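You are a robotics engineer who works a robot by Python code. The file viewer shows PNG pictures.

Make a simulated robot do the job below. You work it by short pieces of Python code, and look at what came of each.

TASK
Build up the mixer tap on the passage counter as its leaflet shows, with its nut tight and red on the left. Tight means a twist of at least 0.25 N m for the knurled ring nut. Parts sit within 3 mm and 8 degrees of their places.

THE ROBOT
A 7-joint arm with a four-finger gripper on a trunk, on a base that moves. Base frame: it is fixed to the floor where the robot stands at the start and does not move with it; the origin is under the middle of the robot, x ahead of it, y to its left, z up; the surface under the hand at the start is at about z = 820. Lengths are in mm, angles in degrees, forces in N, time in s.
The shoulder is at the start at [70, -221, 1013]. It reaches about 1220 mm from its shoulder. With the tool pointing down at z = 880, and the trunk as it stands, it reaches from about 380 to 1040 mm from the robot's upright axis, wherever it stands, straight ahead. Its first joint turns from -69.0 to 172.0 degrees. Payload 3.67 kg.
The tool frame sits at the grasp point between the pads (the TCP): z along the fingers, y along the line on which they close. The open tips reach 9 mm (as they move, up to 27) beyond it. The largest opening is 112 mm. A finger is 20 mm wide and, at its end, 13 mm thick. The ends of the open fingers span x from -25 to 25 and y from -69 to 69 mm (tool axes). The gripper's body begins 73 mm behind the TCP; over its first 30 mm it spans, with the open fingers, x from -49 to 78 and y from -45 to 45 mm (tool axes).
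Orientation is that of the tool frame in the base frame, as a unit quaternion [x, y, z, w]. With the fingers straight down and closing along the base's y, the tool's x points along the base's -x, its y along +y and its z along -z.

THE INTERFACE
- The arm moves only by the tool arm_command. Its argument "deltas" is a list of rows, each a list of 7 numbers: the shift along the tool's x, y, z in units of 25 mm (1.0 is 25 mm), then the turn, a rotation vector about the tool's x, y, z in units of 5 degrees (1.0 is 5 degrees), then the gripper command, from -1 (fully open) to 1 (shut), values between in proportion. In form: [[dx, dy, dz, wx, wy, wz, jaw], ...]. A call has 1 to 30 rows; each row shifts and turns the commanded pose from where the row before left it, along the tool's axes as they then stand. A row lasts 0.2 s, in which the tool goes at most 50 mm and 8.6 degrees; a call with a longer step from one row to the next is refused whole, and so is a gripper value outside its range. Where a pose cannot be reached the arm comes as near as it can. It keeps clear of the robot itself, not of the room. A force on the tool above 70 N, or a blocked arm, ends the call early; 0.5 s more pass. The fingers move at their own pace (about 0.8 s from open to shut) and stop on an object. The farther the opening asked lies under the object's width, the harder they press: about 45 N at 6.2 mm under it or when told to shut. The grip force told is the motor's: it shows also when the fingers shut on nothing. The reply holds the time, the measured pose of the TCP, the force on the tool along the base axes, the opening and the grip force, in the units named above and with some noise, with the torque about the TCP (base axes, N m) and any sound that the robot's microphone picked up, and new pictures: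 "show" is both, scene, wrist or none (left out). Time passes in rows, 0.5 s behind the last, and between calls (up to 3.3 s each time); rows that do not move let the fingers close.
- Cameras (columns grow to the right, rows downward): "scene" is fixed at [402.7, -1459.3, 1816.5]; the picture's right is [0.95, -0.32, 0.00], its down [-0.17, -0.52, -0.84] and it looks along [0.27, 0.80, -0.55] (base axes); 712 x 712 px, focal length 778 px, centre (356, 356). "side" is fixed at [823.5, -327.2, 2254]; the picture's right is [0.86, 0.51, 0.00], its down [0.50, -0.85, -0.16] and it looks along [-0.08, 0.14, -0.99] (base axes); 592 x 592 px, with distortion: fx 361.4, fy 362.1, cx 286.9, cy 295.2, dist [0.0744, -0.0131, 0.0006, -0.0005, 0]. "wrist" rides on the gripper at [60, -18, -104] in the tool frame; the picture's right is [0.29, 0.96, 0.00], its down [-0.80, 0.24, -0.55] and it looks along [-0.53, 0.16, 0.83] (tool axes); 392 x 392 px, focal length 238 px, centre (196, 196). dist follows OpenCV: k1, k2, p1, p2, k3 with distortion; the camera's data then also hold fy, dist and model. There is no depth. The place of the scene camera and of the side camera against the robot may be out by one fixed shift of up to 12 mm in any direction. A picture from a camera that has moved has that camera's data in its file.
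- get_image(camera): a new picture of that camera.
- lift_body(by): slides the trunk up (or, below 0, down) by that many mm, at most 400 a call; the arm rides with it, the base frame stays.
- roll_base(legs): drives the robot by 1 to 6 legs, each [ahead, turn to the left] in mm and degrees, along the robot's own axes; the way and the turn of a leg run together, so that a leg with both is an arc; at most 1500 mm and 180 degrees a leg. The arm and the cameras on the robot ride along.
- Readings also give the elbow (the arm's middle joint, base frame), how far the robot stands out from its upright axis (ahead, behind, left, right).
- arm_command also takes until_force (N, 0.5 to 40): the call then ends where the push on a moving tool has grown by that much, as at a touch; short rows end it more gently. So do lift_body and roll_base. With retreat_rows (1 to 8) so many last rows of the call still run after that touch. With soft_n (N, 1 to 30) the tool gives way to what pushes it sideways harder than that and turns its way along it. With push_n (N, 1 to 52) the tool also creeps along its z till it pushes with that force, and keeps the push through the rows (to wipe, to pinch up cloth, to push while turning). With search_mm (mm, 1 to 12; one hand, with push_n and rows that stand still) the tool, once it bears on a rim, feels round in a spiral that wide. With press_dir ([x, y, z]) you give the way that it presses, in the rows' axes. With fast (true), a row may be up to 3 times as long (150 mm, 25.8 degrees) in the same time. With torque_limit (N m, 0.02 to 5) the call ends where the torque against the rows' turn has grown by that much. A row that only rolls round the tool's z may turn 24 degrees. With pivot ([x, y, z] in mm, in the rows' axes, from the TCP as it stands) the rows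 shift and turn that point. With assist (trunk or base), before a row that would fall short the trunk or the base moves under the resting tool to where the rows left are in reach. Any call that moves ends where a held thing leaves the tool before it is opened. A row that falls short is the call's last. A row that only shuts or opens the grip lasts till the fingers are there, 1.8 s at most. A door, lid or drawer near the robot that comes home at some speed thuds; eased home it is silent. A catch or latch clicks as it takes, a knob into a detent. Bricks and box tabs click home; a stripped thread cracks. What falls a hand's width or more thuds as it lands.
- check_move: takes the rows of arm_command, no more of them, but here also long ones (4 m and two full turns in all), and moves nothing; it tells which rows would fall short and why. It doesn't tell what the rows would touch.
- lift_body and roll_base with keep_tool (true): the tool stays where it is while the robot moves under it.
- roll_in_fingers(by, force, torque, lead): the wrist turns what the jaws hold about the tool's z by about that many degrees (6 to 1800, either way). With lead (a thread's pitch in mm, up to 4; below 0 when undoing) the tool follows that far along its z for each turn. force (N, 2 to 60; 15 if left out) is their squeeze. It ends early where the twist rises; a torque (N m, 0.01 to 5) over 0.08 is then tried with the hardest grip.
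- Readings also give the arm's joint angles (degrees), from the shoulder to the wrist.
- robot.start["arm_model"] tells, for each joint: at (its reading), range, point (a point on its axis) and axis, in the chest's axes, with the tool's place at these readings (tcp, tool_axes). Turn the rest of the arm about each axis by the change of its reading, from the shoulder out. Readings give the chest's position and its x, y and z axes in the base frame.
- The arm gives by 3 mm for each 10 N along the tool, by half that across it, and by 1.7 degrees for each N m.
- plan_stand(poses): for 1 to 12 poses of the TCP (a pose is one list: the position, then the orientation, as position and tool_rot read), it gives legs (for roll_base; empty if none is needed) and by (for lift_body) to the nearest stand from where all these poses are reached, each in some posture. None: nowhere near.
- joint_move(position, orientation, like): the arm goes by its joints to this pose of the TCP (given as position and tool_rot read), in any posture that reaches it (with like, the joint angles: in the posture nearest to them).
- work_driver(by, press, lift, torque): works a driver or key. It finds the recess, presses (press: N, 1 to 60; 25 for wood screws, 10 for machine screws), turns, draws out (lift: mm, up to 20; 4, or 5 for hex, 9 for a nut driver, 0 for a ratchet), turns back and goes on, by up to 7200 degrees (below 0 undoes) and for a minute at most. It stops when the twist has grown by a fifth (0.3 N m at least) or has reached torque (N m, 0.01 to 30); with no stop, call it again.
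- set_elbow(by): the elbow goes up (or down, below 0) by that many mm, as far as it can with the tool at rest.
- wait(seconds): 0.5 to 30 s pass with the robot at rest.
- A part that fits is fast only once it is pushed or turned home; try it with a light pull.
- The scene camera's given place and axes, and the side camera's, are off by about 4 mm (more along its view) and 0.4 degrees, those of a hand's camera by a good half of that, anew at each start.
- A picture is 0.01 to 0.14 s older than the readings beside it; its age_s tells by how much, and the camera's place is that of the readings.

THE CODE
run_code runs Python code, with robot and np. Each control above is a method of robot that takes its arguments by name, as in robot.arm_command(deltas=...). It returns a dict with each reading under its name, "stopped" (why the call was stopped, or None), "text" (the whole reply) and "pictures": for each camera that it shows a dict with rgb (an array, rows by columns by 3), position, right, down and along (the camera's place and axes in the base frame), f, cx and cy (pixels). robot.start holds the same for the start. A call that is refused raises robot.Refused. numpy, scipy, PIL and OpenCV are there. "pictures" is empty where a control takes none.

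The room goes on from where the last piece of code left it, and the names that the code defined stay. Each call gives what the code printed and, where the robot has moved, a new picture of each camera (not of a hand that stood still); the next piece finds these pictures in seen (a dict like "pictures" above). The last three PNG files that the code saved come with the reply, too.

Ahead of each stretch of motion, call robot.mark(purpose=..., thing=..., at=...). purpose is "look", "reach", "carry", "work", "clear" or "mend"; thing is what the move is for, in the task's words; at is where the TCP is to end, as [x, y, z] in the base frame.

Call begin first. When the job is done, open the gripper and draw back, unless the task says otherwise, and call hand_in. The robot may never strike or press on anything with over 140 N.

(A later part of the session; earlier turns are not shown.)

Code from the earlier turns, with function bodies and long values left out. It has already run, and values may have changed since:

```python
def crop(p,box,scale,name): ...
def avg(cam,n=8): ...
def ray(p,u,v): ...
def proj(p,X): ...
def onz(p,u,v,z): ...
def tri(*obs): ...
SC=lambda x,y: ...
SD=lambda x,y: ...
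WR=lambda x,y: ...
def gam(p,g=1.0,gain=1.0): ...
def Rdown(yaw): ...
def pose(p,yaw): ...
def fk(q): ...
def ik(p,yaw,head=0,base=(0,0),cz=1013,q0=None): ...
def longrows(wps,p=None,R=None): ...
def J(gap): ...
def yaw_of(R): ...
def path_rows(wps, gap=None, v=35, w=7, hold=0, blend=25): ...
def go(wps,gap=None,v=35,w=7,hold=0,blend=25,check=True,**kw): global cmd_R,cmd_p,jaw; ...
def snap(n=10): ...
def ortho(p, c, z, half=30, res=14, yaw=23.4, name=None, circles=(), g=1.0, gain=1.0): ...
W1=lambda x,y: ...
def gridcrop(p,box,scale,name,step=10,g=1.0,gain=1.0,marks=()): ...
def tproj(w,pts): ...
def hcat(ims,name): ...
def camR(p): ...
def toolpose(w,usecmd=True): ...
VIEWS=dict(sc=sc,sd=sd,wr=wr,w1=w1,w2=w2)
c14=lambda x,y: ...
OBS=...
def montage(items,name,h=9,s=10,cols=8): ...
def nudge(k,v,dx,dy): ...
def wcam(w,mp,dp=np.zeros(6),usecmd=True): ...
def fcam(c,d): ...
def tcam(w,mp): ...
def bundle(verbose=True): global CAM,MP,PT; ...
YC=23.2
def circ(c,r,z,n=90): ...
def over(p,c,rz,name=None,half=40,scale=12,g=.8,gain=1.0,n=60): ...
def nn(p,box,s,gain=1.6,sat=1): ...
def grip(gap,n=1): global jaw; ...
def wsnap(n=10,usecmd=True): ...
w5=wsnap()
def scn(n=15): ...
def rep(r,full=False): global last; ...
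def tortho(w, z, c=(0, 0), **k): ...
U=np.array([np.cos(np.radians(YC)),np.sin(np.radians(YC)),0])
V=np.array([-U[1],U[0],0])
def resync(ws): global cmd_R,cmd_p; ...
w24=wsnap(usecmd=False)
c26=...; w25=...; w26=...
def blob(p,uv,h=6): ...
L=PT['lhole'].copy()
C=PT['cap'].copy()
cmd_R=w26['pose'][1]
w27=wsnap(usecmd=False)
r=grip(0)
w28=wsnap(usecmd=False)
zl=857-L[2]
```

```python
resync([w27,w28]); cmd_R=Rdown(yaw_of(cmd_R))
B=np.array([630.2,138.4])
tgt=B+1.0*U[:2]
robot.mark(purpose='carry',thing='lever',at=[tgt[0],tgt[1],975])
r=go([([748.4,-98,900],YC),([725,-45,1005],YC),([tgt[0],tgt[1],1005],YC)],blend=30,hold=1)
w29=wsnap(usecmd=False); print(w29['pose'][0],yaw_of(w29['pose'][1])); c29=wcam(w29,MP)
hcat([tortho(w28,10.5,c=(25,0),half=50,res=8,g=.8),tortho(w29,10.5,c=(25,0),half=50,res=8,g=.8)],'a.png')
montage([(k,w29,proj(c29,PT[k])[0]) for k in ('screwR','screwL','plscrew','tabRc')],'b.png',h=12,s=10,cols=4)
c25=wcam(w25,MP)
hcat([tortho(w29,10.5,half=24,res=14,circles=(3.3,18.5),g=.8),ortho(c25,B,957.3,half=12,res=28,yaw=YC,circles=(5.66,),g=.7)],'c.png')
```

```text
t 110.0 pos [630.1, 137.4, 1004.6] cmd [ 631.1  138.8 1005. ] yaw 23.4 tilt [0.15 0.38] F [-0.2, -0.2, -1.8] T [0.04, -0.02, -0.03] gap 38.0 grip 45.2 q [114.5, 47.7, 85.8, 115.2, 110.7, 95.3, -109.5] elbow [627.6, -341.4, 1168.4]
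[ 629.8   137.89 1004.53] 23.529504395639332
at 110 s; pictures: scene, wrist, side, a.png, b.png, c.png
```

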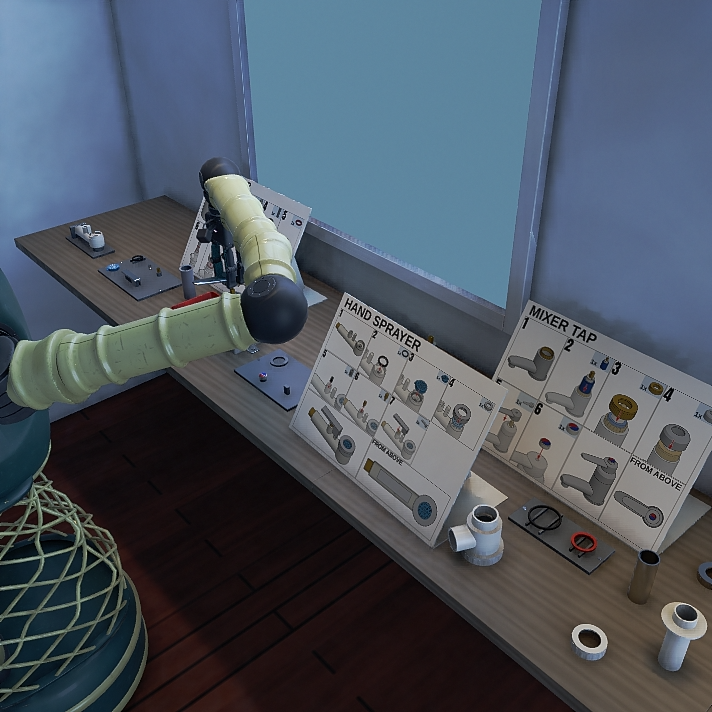

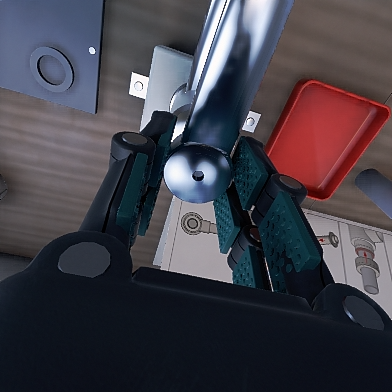

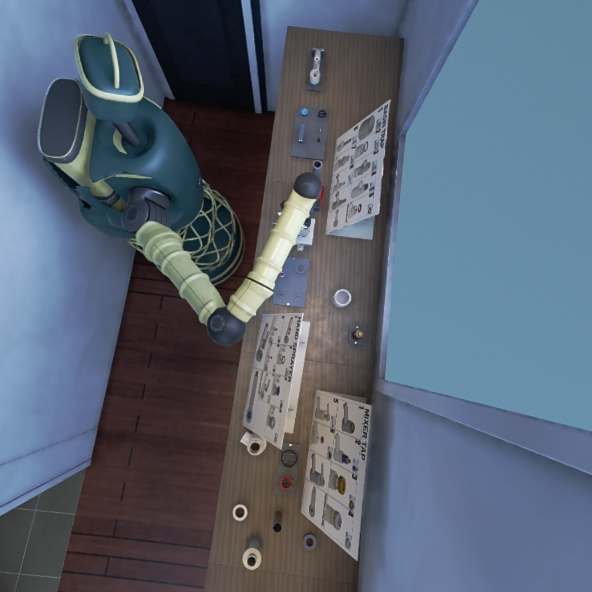

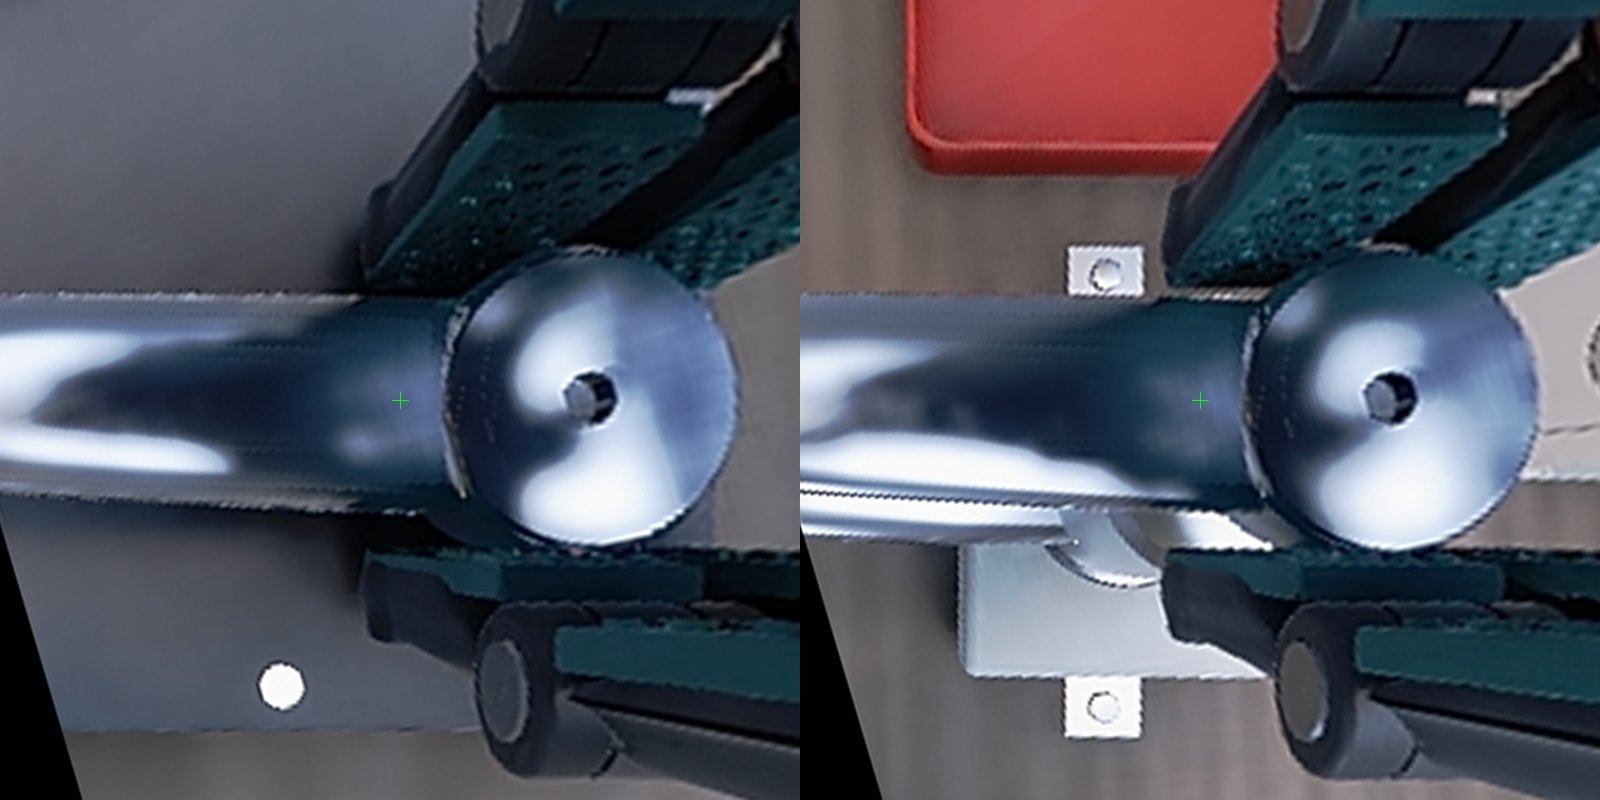

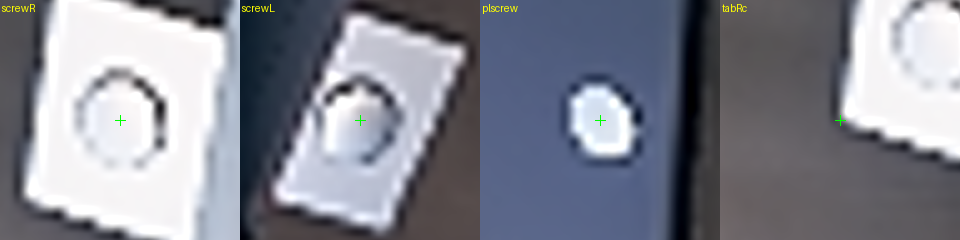

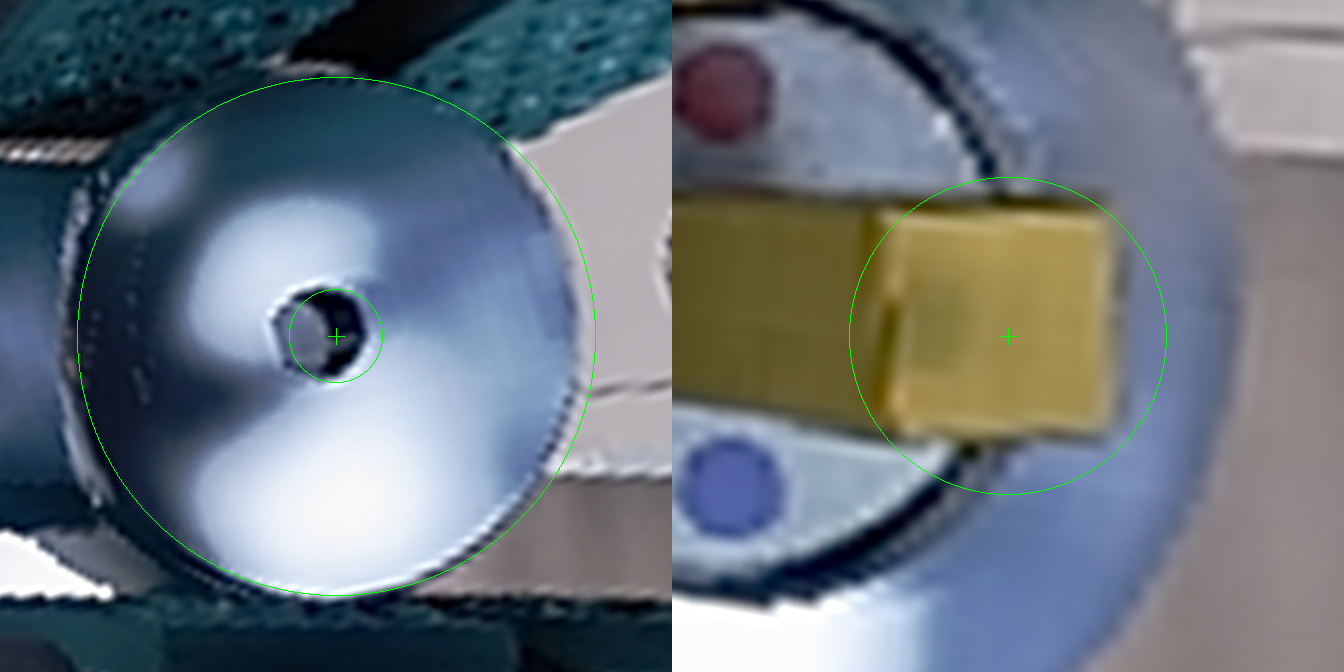

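```python
cmd_p=w29['pose'][0].copy(); cmd_R=Rdown(23.5)
r=go([([630.8,138.6,995],24),([630.8,138.6,968],24)],v=3.5,blend=3,until_force=6)
w30=wsnap(usecmd=False); print(w30['pose'][0],yaw_of(w30['pose'][1]))
hcat([tortho(w30,10.5,half=24,res=14,circles=(3.3,18.5),g=.8)],'c.png')
```

```text
t 112.2 pos [631.8, 138.4, 986.1] cmd [631.8 138.4 986.1] yaw 24.0 tilt [0.18 0.27] F [0.1, -0.5, -1.4] T [0.02, -0.03, 0.02] gap 37.6 grip 45.1 q [113.5, 48.0, 84.8, 115.9, 109.3, 94.0, -110.0] elbow [628.3, -342.4, 1160.1]
   > stopped in row 9: the force on the tool changed by as much as was asked; the commanded pose now lies on the row's line, as far along as the tool got
[631.33 138.49 985.66] 24.00464634833975
at 112 s; pictures: scene, wrist, side, c.png
```

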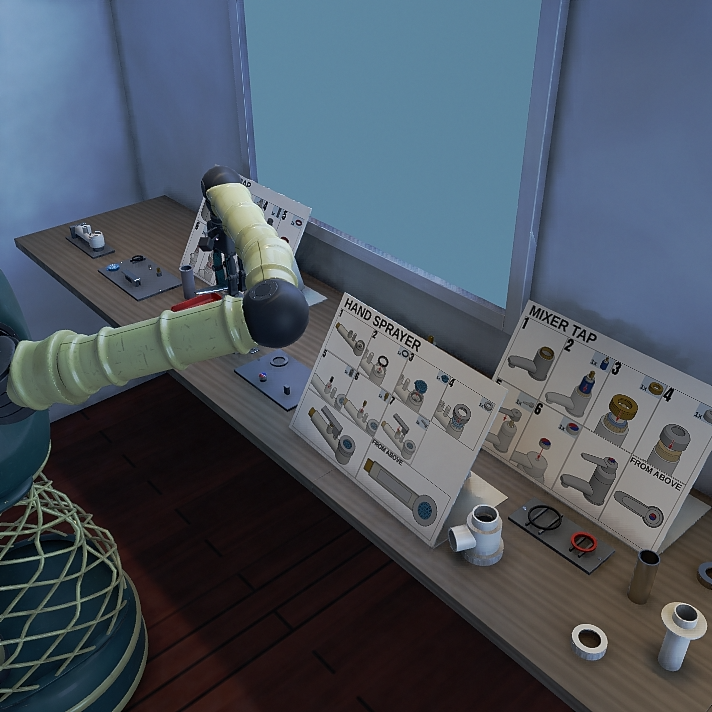

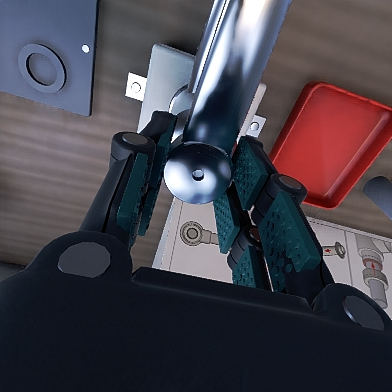

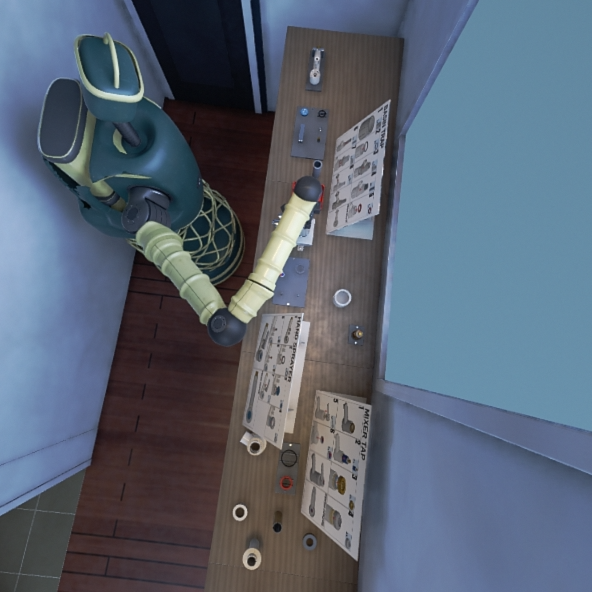

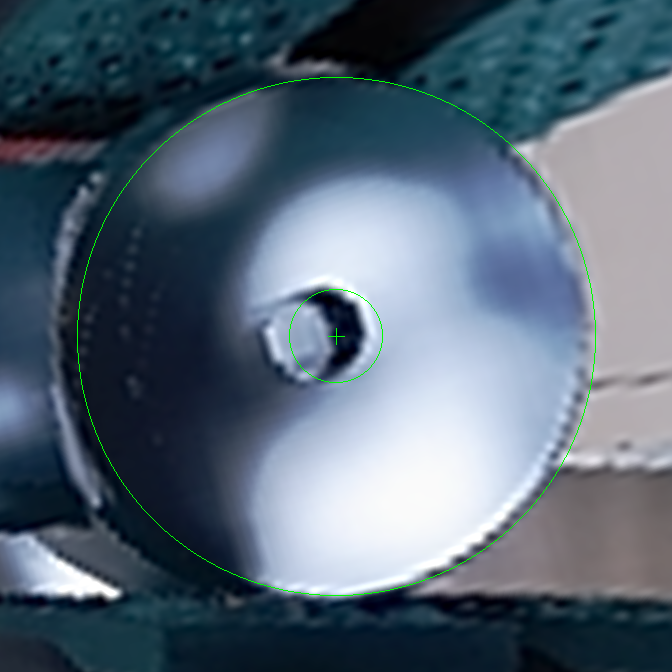

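```python
robot.mark(purpose='work',thing='lever',at=[631,138.6,973])
r=robot.arm_command(deltas=[[0,0,0,0,0,0,1]]*5,push_n=22,search_mm=2); rep(r)
w31=wsnap(usecmd=False); print(w31['pose'][0],yaw_of(w31['pose'][1]))
hcat([tortho(w,10.5,c=(25,0),half=50,res=5.5,g=.8) for w in (w29,w30,w31)],'a.png')
```

```text
t 115.1 pos [630.9, 139.6, 972.9] cmd [631.8 138.4 986.1] yaw 24.0 tilt [-0.62 -0.37] F [-2.1, -2.4, 0.9] T [-0.04, 0.12, -0.03] gap 37.6 grip 44.3 q [112.9, 47.7, 83.9, 115.9, 109.1, 93.5, -110.0] elbow [634.0, -340.8, 1157.2]
   > mean force: [0.71, 0.72, 3.87]
   > the tool went since the first touch: [-0.3, 0.1, -0.8]
   > heard: snap
   > stopped in row 5: it sank and bears again, or is held from two sides; the commanded pose is now the measured one
[630.73 139.25 972.31] 24.00254217498878
at 115 s; pictures: scene, wrist, side, a.png
```

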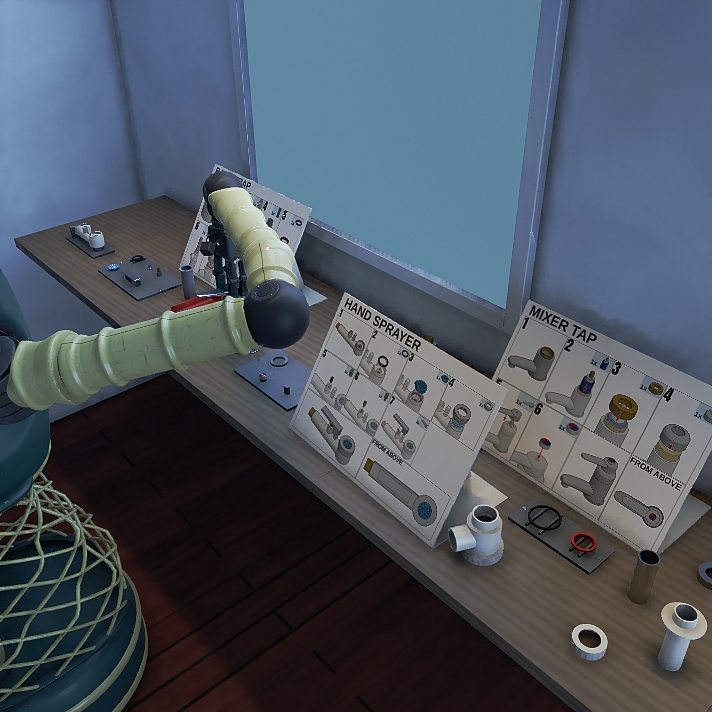

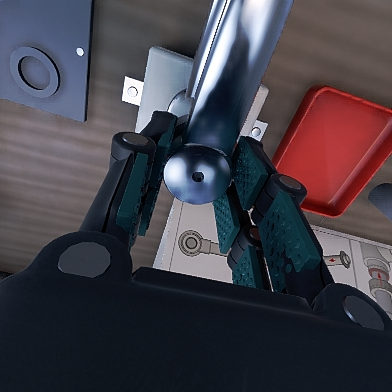

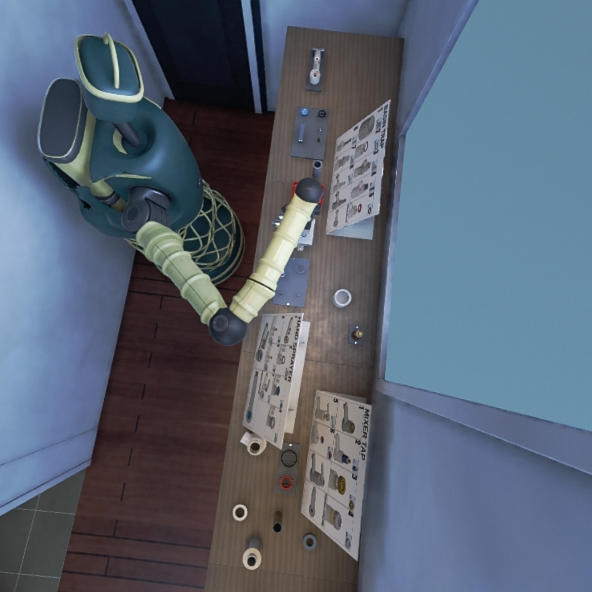

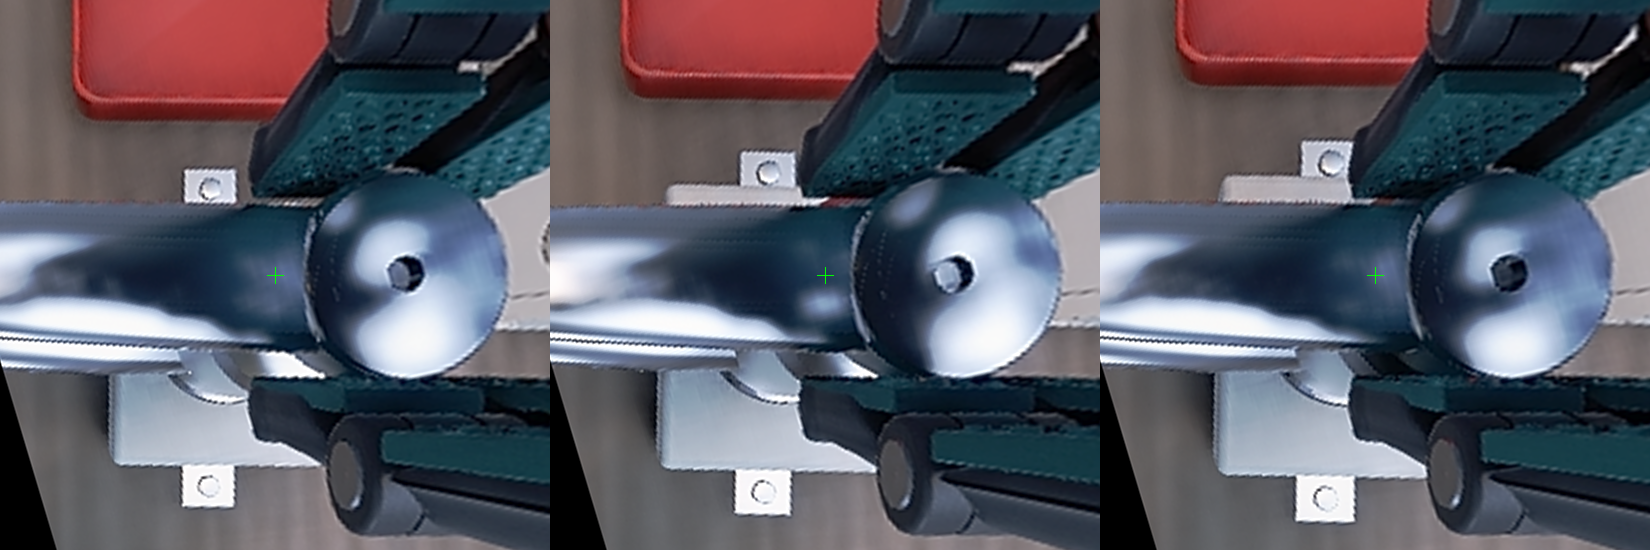

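```python
r=robot.arm_command(deltas=[[0,0,-2.6/25,0,0,0,1]]+[[0,0,0,0,0,0,1]]*2); rep(r)
w32=wsnap(usecmd=False); print(w32['pose'][0])
t5=tcam(w5,MP)
for uv,y in (((229.5,131.8),11.45),((191.2,120.3),-11.45)):
    o,d=ray(t5,*uv); print('tip',o+d*(24.83-o[0])/d[0])
if r['contact_force'][2]<-2.5 and w32['pose'][0][2]<974:
    robot.mark(purpose='clear',thing='lever',at=[631,138.6,1020])
    r=grip(52); w33=wsnap(usecmd=False); resync([w33]); print(cmd_p,cmd_R.apply([0,0,1])*57.3)
    robot.mark(purpose='reach',thing='red and blue cap',at=[C[0],C[1],863.5])
    rows,p,R,j1=path_rows([([631,139,1030],24),([645,20,1010],24),([C[0],C[1],925],24),([C[0],C[1],885],24)],gap=52,blend=20,hold=1)
    for row in rows[5:]: row[6]=J(32)
    print(robot.check_move(deltas=rows)['text'])
    r=robot.arm_command(deltas=rows); cmd_p,cmd_R,jaw=p,R,J(32); rep(r)
    w34=wsnap(usecmd=False); print(w34['pose'][0],yaw_of(w34['pose'][1])); c34=wcam(w34,MP); c33=wcam(w33,MP)
    hcat([ortho(c34,C,C[2],half=20,res=20,yaw=YC,circles=(9.3,),g=.8),ortho(c33,(629.8,138.7),962.5,half=22,res=18,yaw=YC,circles=(3.3,18.5))],'a.png')
    montage([(k,w34,proj(c34,PT[k])[0]) for k in ('screwR','plscrew2','plscrew','tabRc')]+[(k,w33,proj(c33,PT[k])[0]) for k in ('screwR','screwL','plscrew','tabRc')],'b.png',h=12,s=10,cols=4)
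```

```text
t 115.7 pos [630.9, 139.6, 972.9] cmd [631.8 138.4 986.1] yaw 24.0 tilt [-0.62 -0.37] F [-4.7, -2.4, -3.6] T [-0.03, 0.14, -0.1] gap 37.6 grip 44.5 q [112.9, 47.8, 83.9, 115.9, 109.2, 93.5, -110.0] elbow [634.0, -340.8, 1157.2]
   > mean force: [-5.27, -2.28, -4.39]
[630.72 139.25 972.35]
tip [24.83 11.43 26.43]
tip [ 24.83 -10.91  26.38]
t 117.2 pos [631.4, 139.1, 972.6] cmd [631.8 138.4 986.1] yaw 24.0 tilt [-0.76 -0.28] F [0.7, 0.0, -0.3] T [0.0, -0.02, -0.01] gap 51.4 grip 0.1 q [112.9, 47.8, 83.9, 115.9, 109.2, 93.4, -110.0] elbow [634.0, -340.8, 1157.2]
   > mean force: [-0.74, 0.39, 0.31]
[631.15 138.79 972.04] [ -0.74  -0.3  -57.29]
every row is in reach
t 120.2 pos [651.4, -59.1, 887.5] cmd [649.5 -59.9 885. ] yaw 23.9 tilt [0.45 0.09] F [0.0, -0.9, 0.1] T [-0.02, -0.01, -0.01] gap 31.6 grip 0.0 q [109.8, 72.7, 80.2, 127.4, 99.7, 93.6, -123.4] elbow [536.3, -524.6, 1073.4]
[651.07 -59.49 887.42] 23.962949115808943
at 120 s; pictures: scene, wrist, side, a.png, b.png
```

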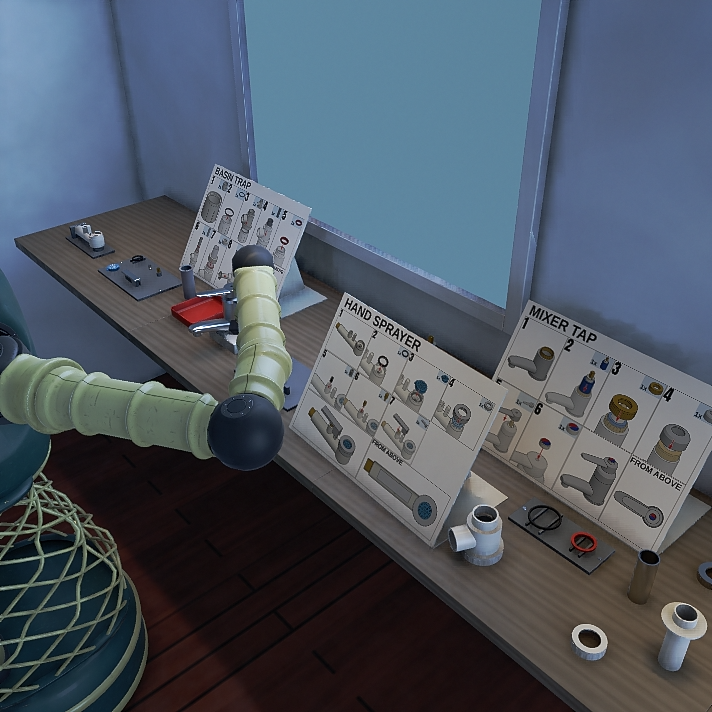

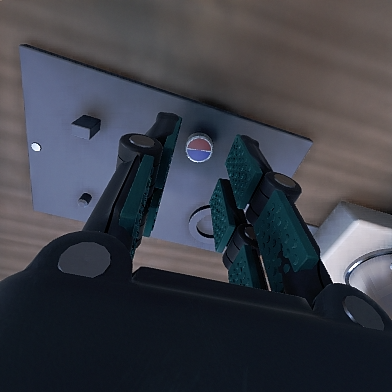

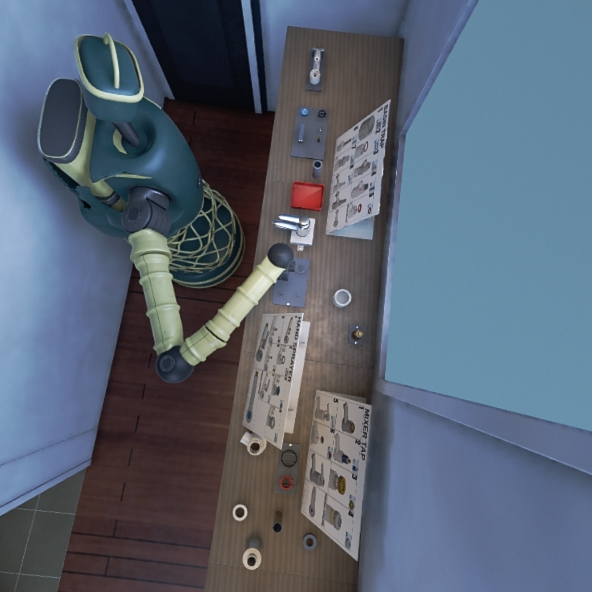

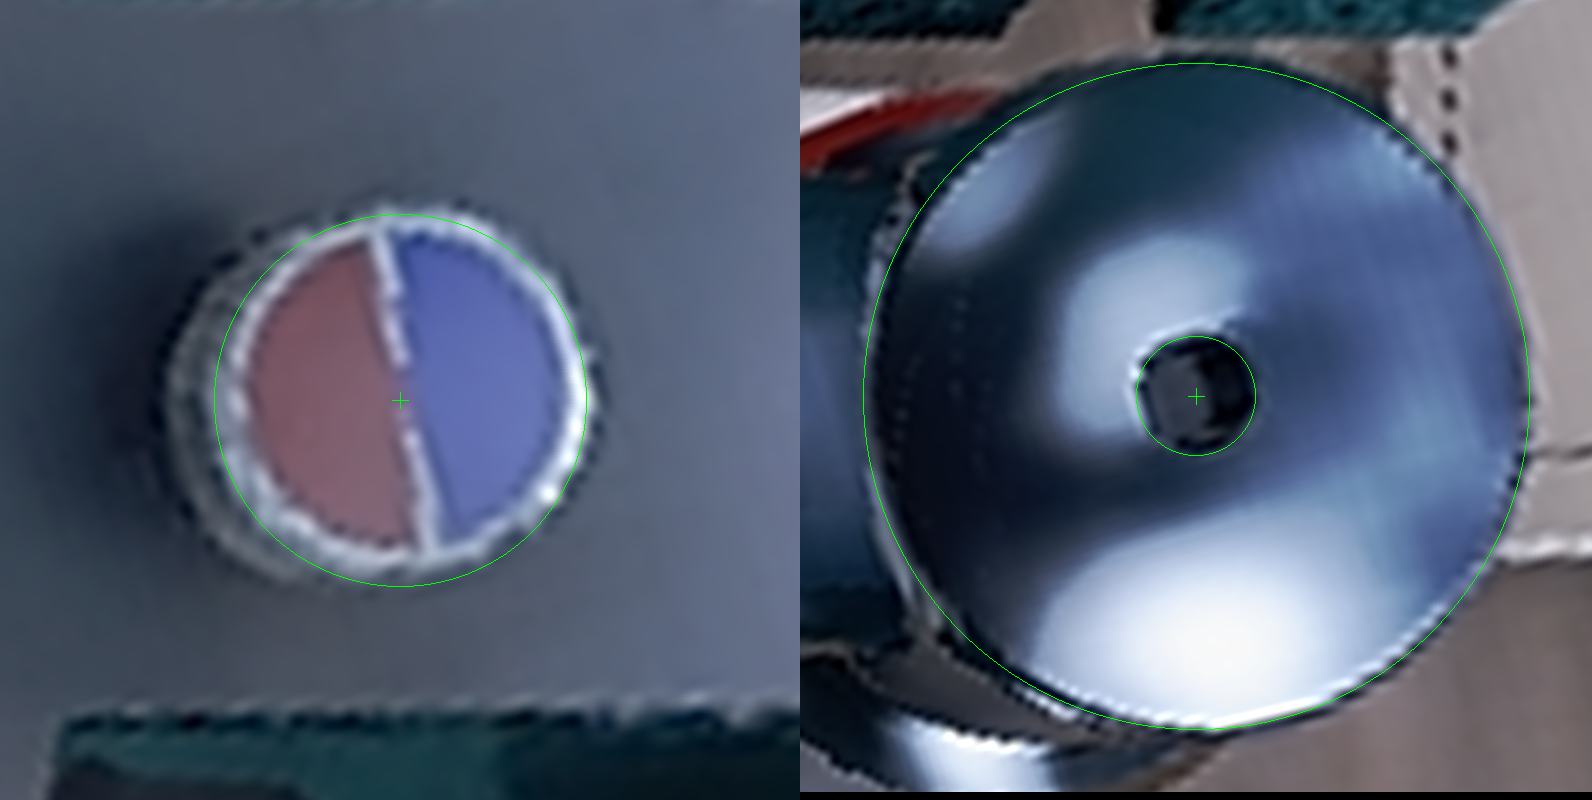

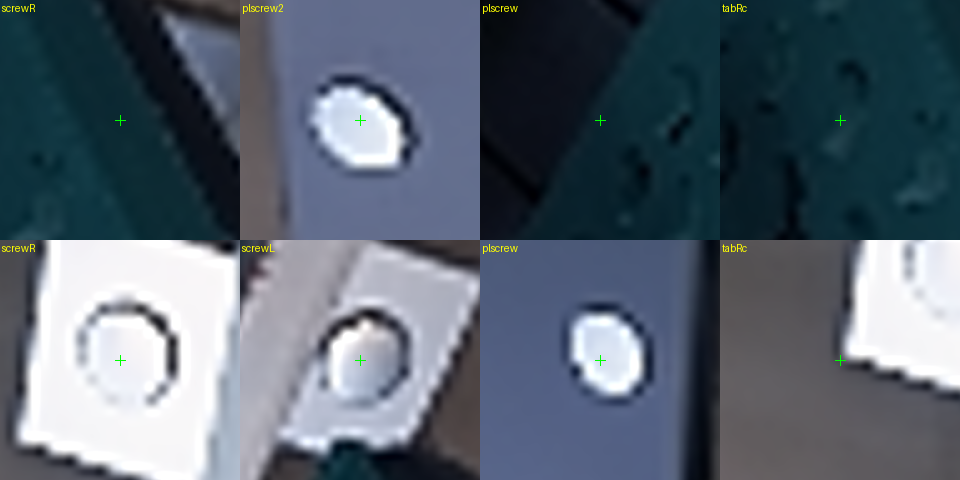

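```python
resync([w34]); print(cmd_R.apply([0,0,1])*57.3)
r=go([([649.5,-59.5,872],24),([649.5,-59.5,862.3],24)],v=12,blend=6)
w35=wsnap(usecmd=False); print(w35['pose'][0]); c35=wcam(w35,MP)
hcat([ortho(c35,C,C[2],half=20,res=20,yaw=YC,circles=(9.3,),g=.8),over(c26,C+[-.4,-.4,0],[(9,C[2]),(9,C[2]-7)],half=25,scale=16,n=30)],'a.png')
```

```text
[  0.47   0.06 -57.3 ]
t 121.2 pos [649.9, -59.1, 862.2] cmd [649.5 -59.5 862.3] yaw 24.0 tilt [-0.05  0.22] F [-0.3, -0.2, 0.4] T [-0.03, -0.01, -0.02] gap 31.6 grip 0.2 q [108.4, 73.1, 78.7, 128.0, 98.1, 91.5, -123.4] elbow [533.4, -526.3, 1064.5]
[649.71 -59.67 862.42]
at 121 s; pictures: scene, wrist, side, a.png
```

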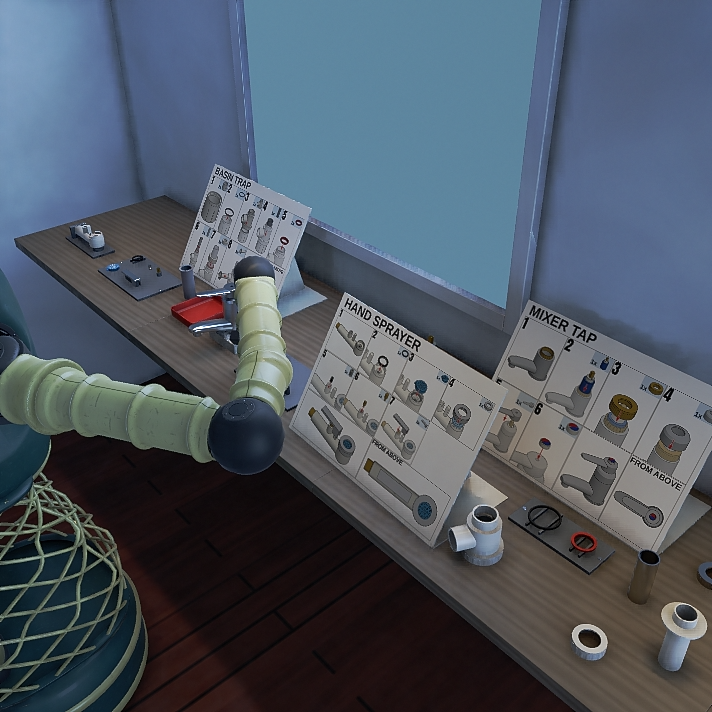

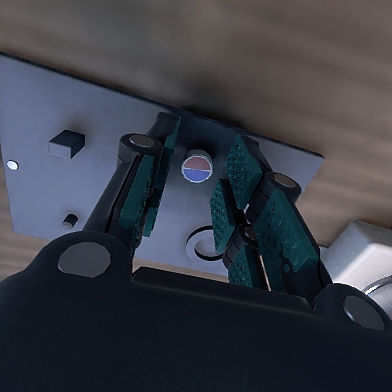

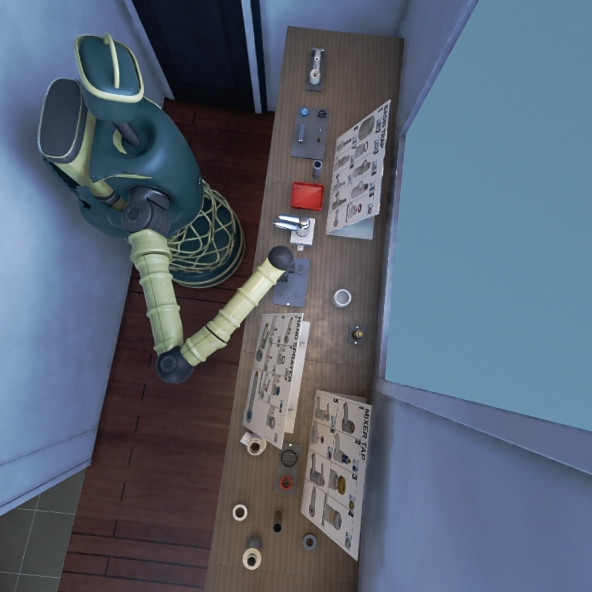

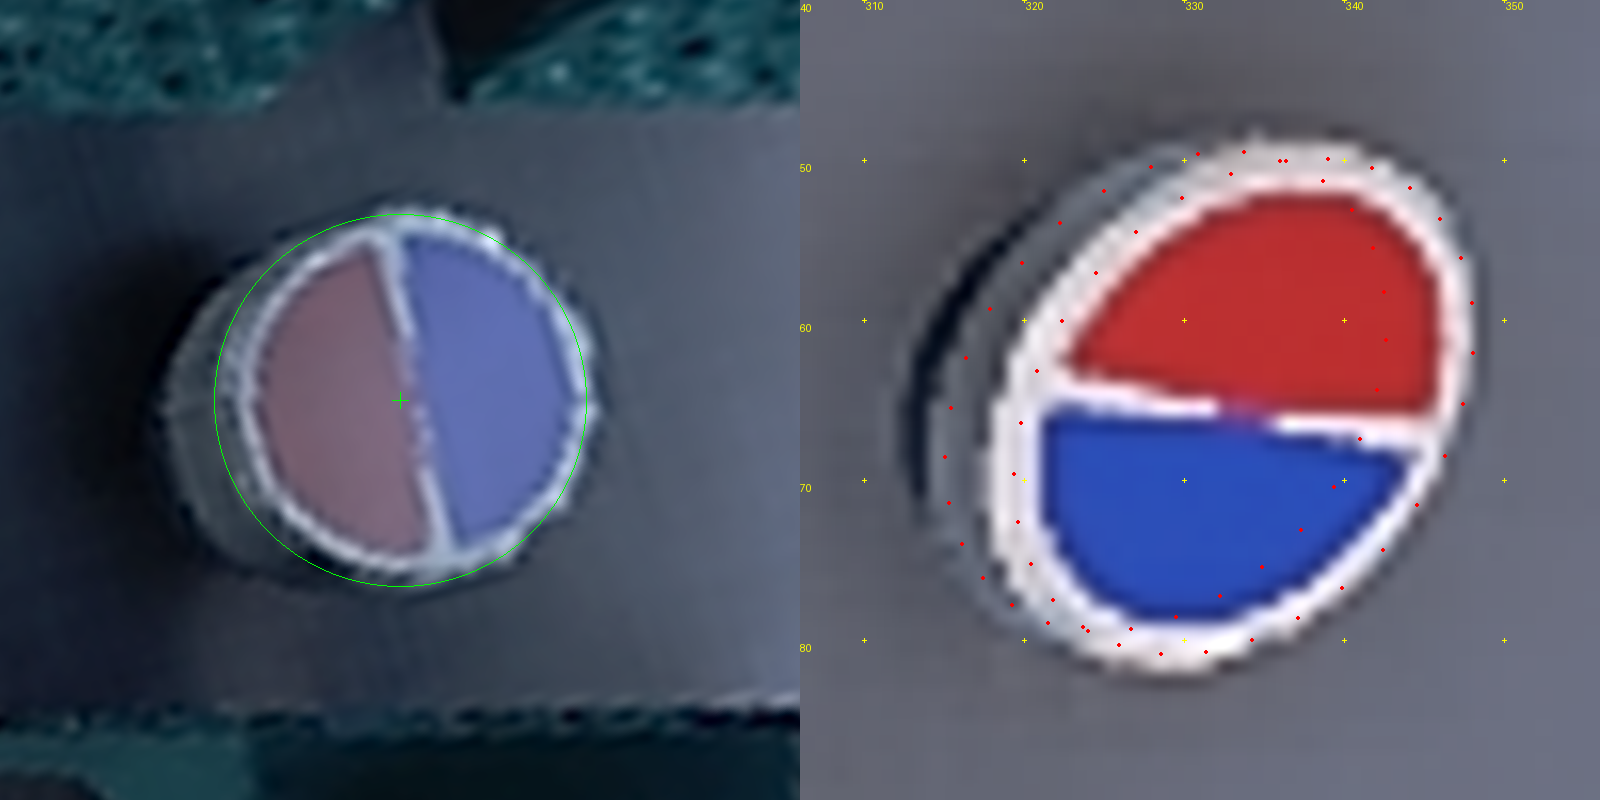

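```python
r=grip(0)
w36=wsnap(usecmd=False); print(w36['pose'][0])
assert 12<r['finger_gap']<20
resync([w35,w36]); cmd_R=Rdown(24)
H=np.array([630.0,138.5])
robot.mark(purpose='carry',thing='red and blue cap',at=[H[0],H[1],991.5])
r=go([([cmd_p[0],cmd_p[1],895],24),([646,-10,1020],-25),([H[0],H[1],1018],-75.8)],w=7.5,blend=20,hold=1)
w37=wsnap(usecmd=False); print(w37['pose'][0],yaw_of(w37['pose'][1])); c37=wcam(w37,MP)
hcat([tortho(w,20.5,half=14,res=20,circles=(9.3,),g=.7) for w in (w35,w36,w37)],'a.png')
ortho(c37,H,962.5,half=26,res=18,yaw=YC,circles=(3.3,18.5),name='c.png',g=.8)
montage([(k,w37,proj(c37,PT[k])[0]) for k in ('screwL','tabLc','tabLc2','leafc')],'b.png',h=12,s=10,cols=4)
```

```text
t 122.2 pos [650.3, -59.5, 861.9] cmd [649.5 -59.5 862.3] yaw 24.0 tilt [-0.09 -0.14] F [-0.2, -0.8, 0.2] T [-0.01, 0.0, -0.03] gap 16.2 grip 45.1 q [108.4, 72.9, 78.6, 127.8, 98.1, 91.9, -123.4] elbow [535.3, -524.3, 1066.2]
   > mean force: [-0.06, 0.02, 0.2]
[649.77 -59.53 862.02]
t 126.1 pos [629.0, 140.5, 1018.7] cmd [ 630.   138.5 1018. ] yaw -75.6 tilt [-0.07 -0.09] F [-0.8, -0.2, -0.8] T [-0.01, 0.01, 0.01] gap 15.4 grip 44.9 q [121.9, 46.6, 78.0, 114.2, 114.6, 91.9, -12.6] elbow [613.2, -339.5, 1211.3]
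[ 629.09  139.49 1018.24] -75.54207933021357
at 126 s; pictures: scene, wrist, side, a.png, c.png, b.png
```

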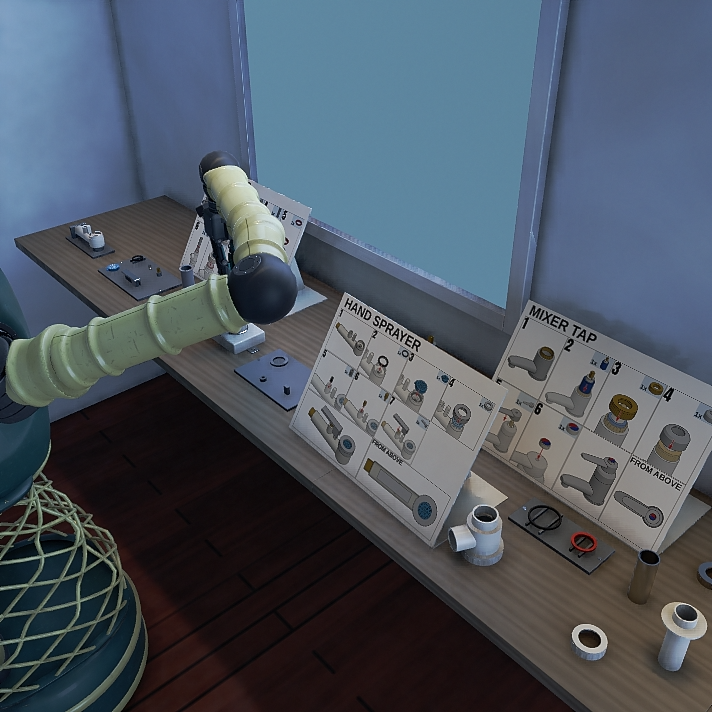

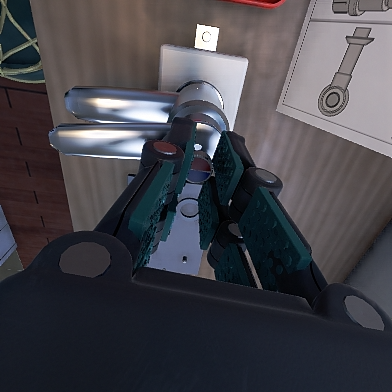

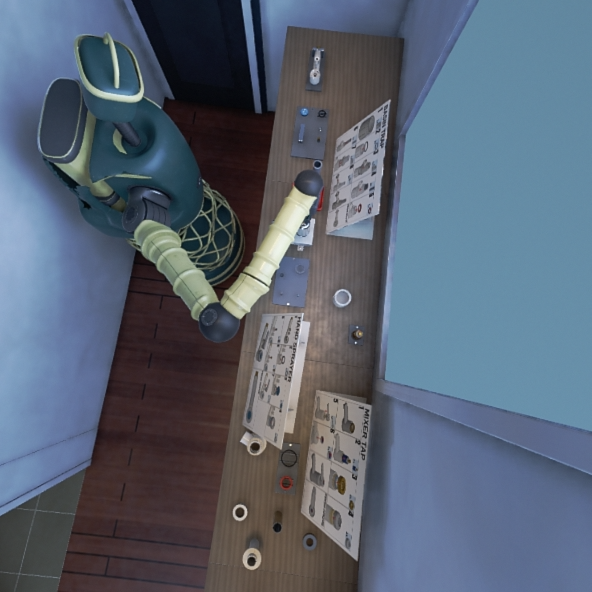

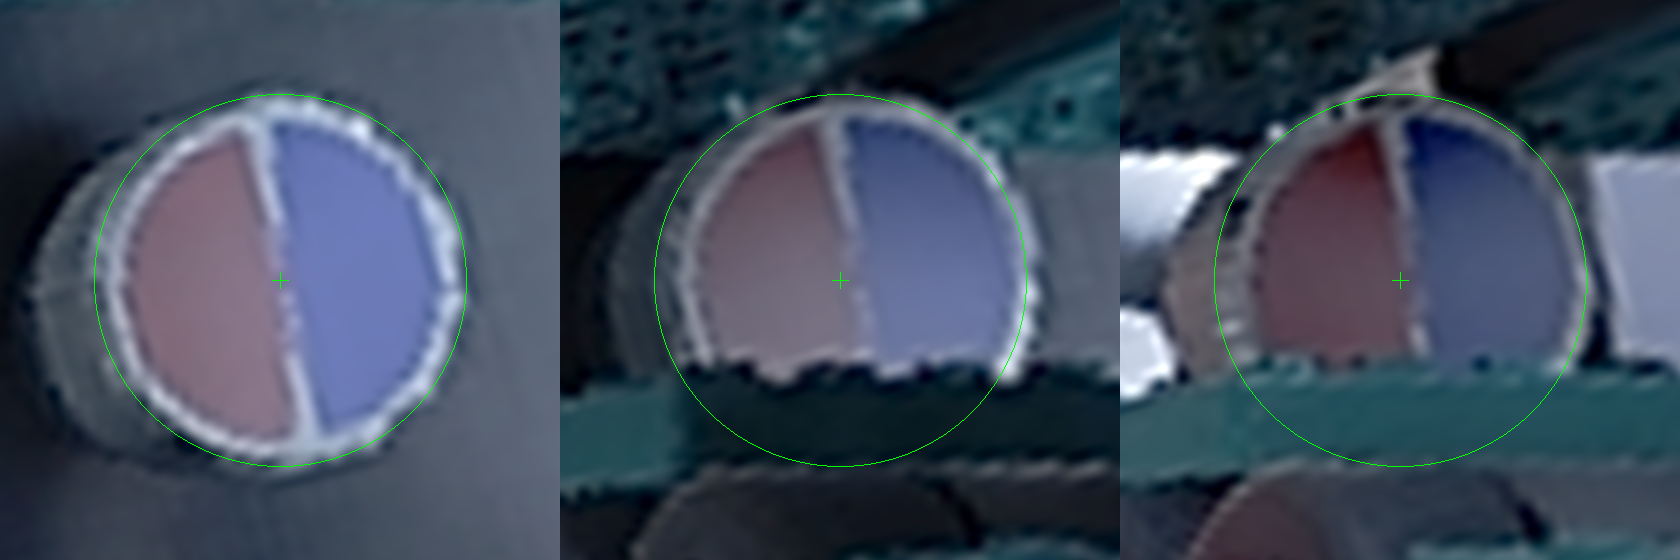

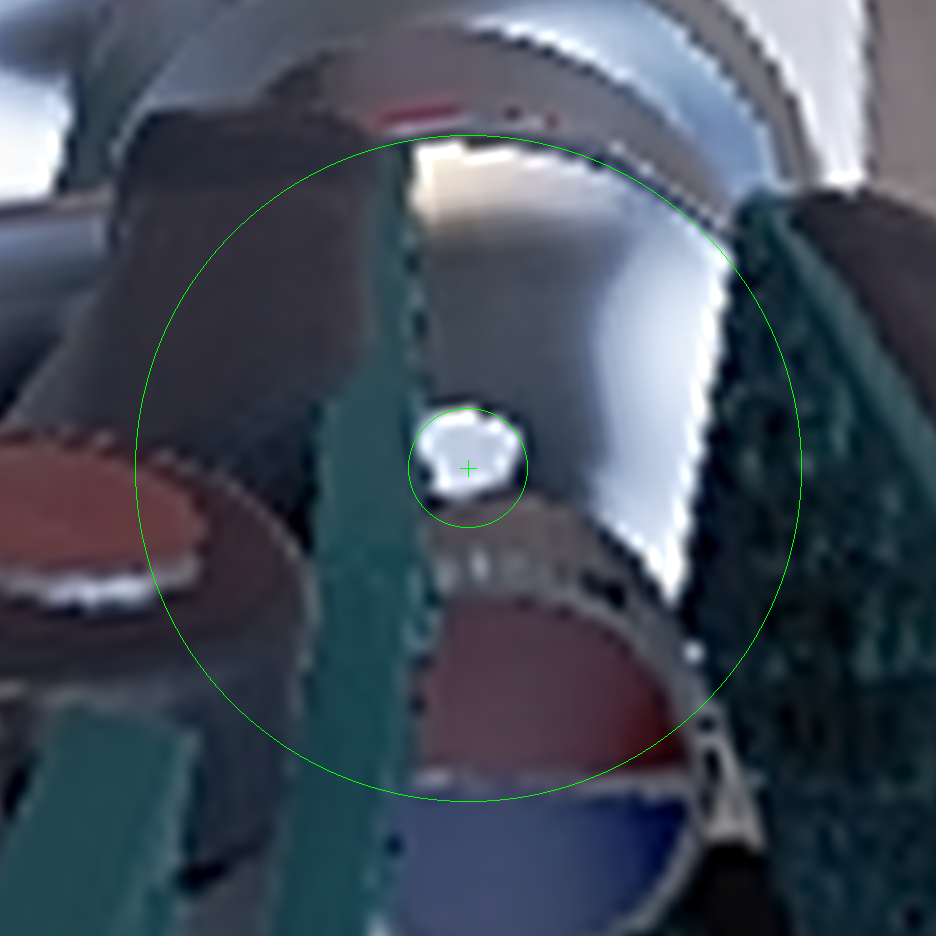

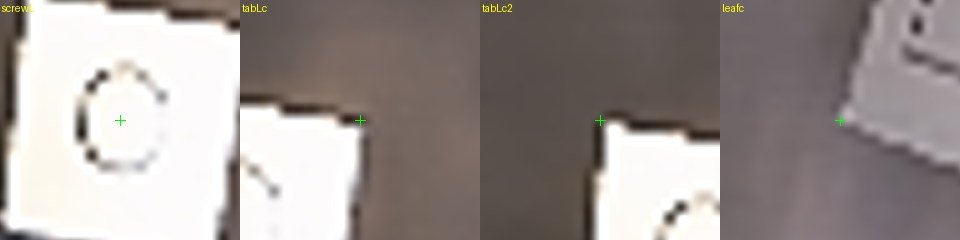

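```python
cmd_p=np.array([629.3,139.2,1018.2]); cmd_R=Rdown(-75.6)
r=go([([629.8,138.6,1006],-73.9),([629.8,138.6,987],-73.9)],v=3,blend=3,until_force=5)
w38=wsnap(usecmd=False); print(w38['pose'][0],yaw_of(w38['pose'][1])); c38=wcam(w38,MP)
hcat([tortho(w38,20.5,half=16,res=20,circles=(9.3,),g=.7),ortho(c38,H,962.5,half=24,res=15,yaw=YC,circles=(9,18.5),g=.7)],'a.png')
```

```text
t 128.8 pos [631.7, 137.6, 993.4] cmd [631.7 137.6 993.4] yaw -74.3 tilt [-0.09  0.07] F [-1.5, 0.9, 1.7] T [0.05, 0.01, 0.0] gap 15.4 grip 44.4 q [119.8, 47.2, 77.7, 115.5, 112.5, 90.5, -13.4] elbow [617.3, -341.9, 1194.3]
   > stopped in row 11: the force on the tool changed by as much as was asked; the commanded pose now lies on the row's line, as far along as the tool got
[630.68 137.95 993.19] -74.26547530599709
at 129 s; pictures: scene, wrist, side, a.png
```

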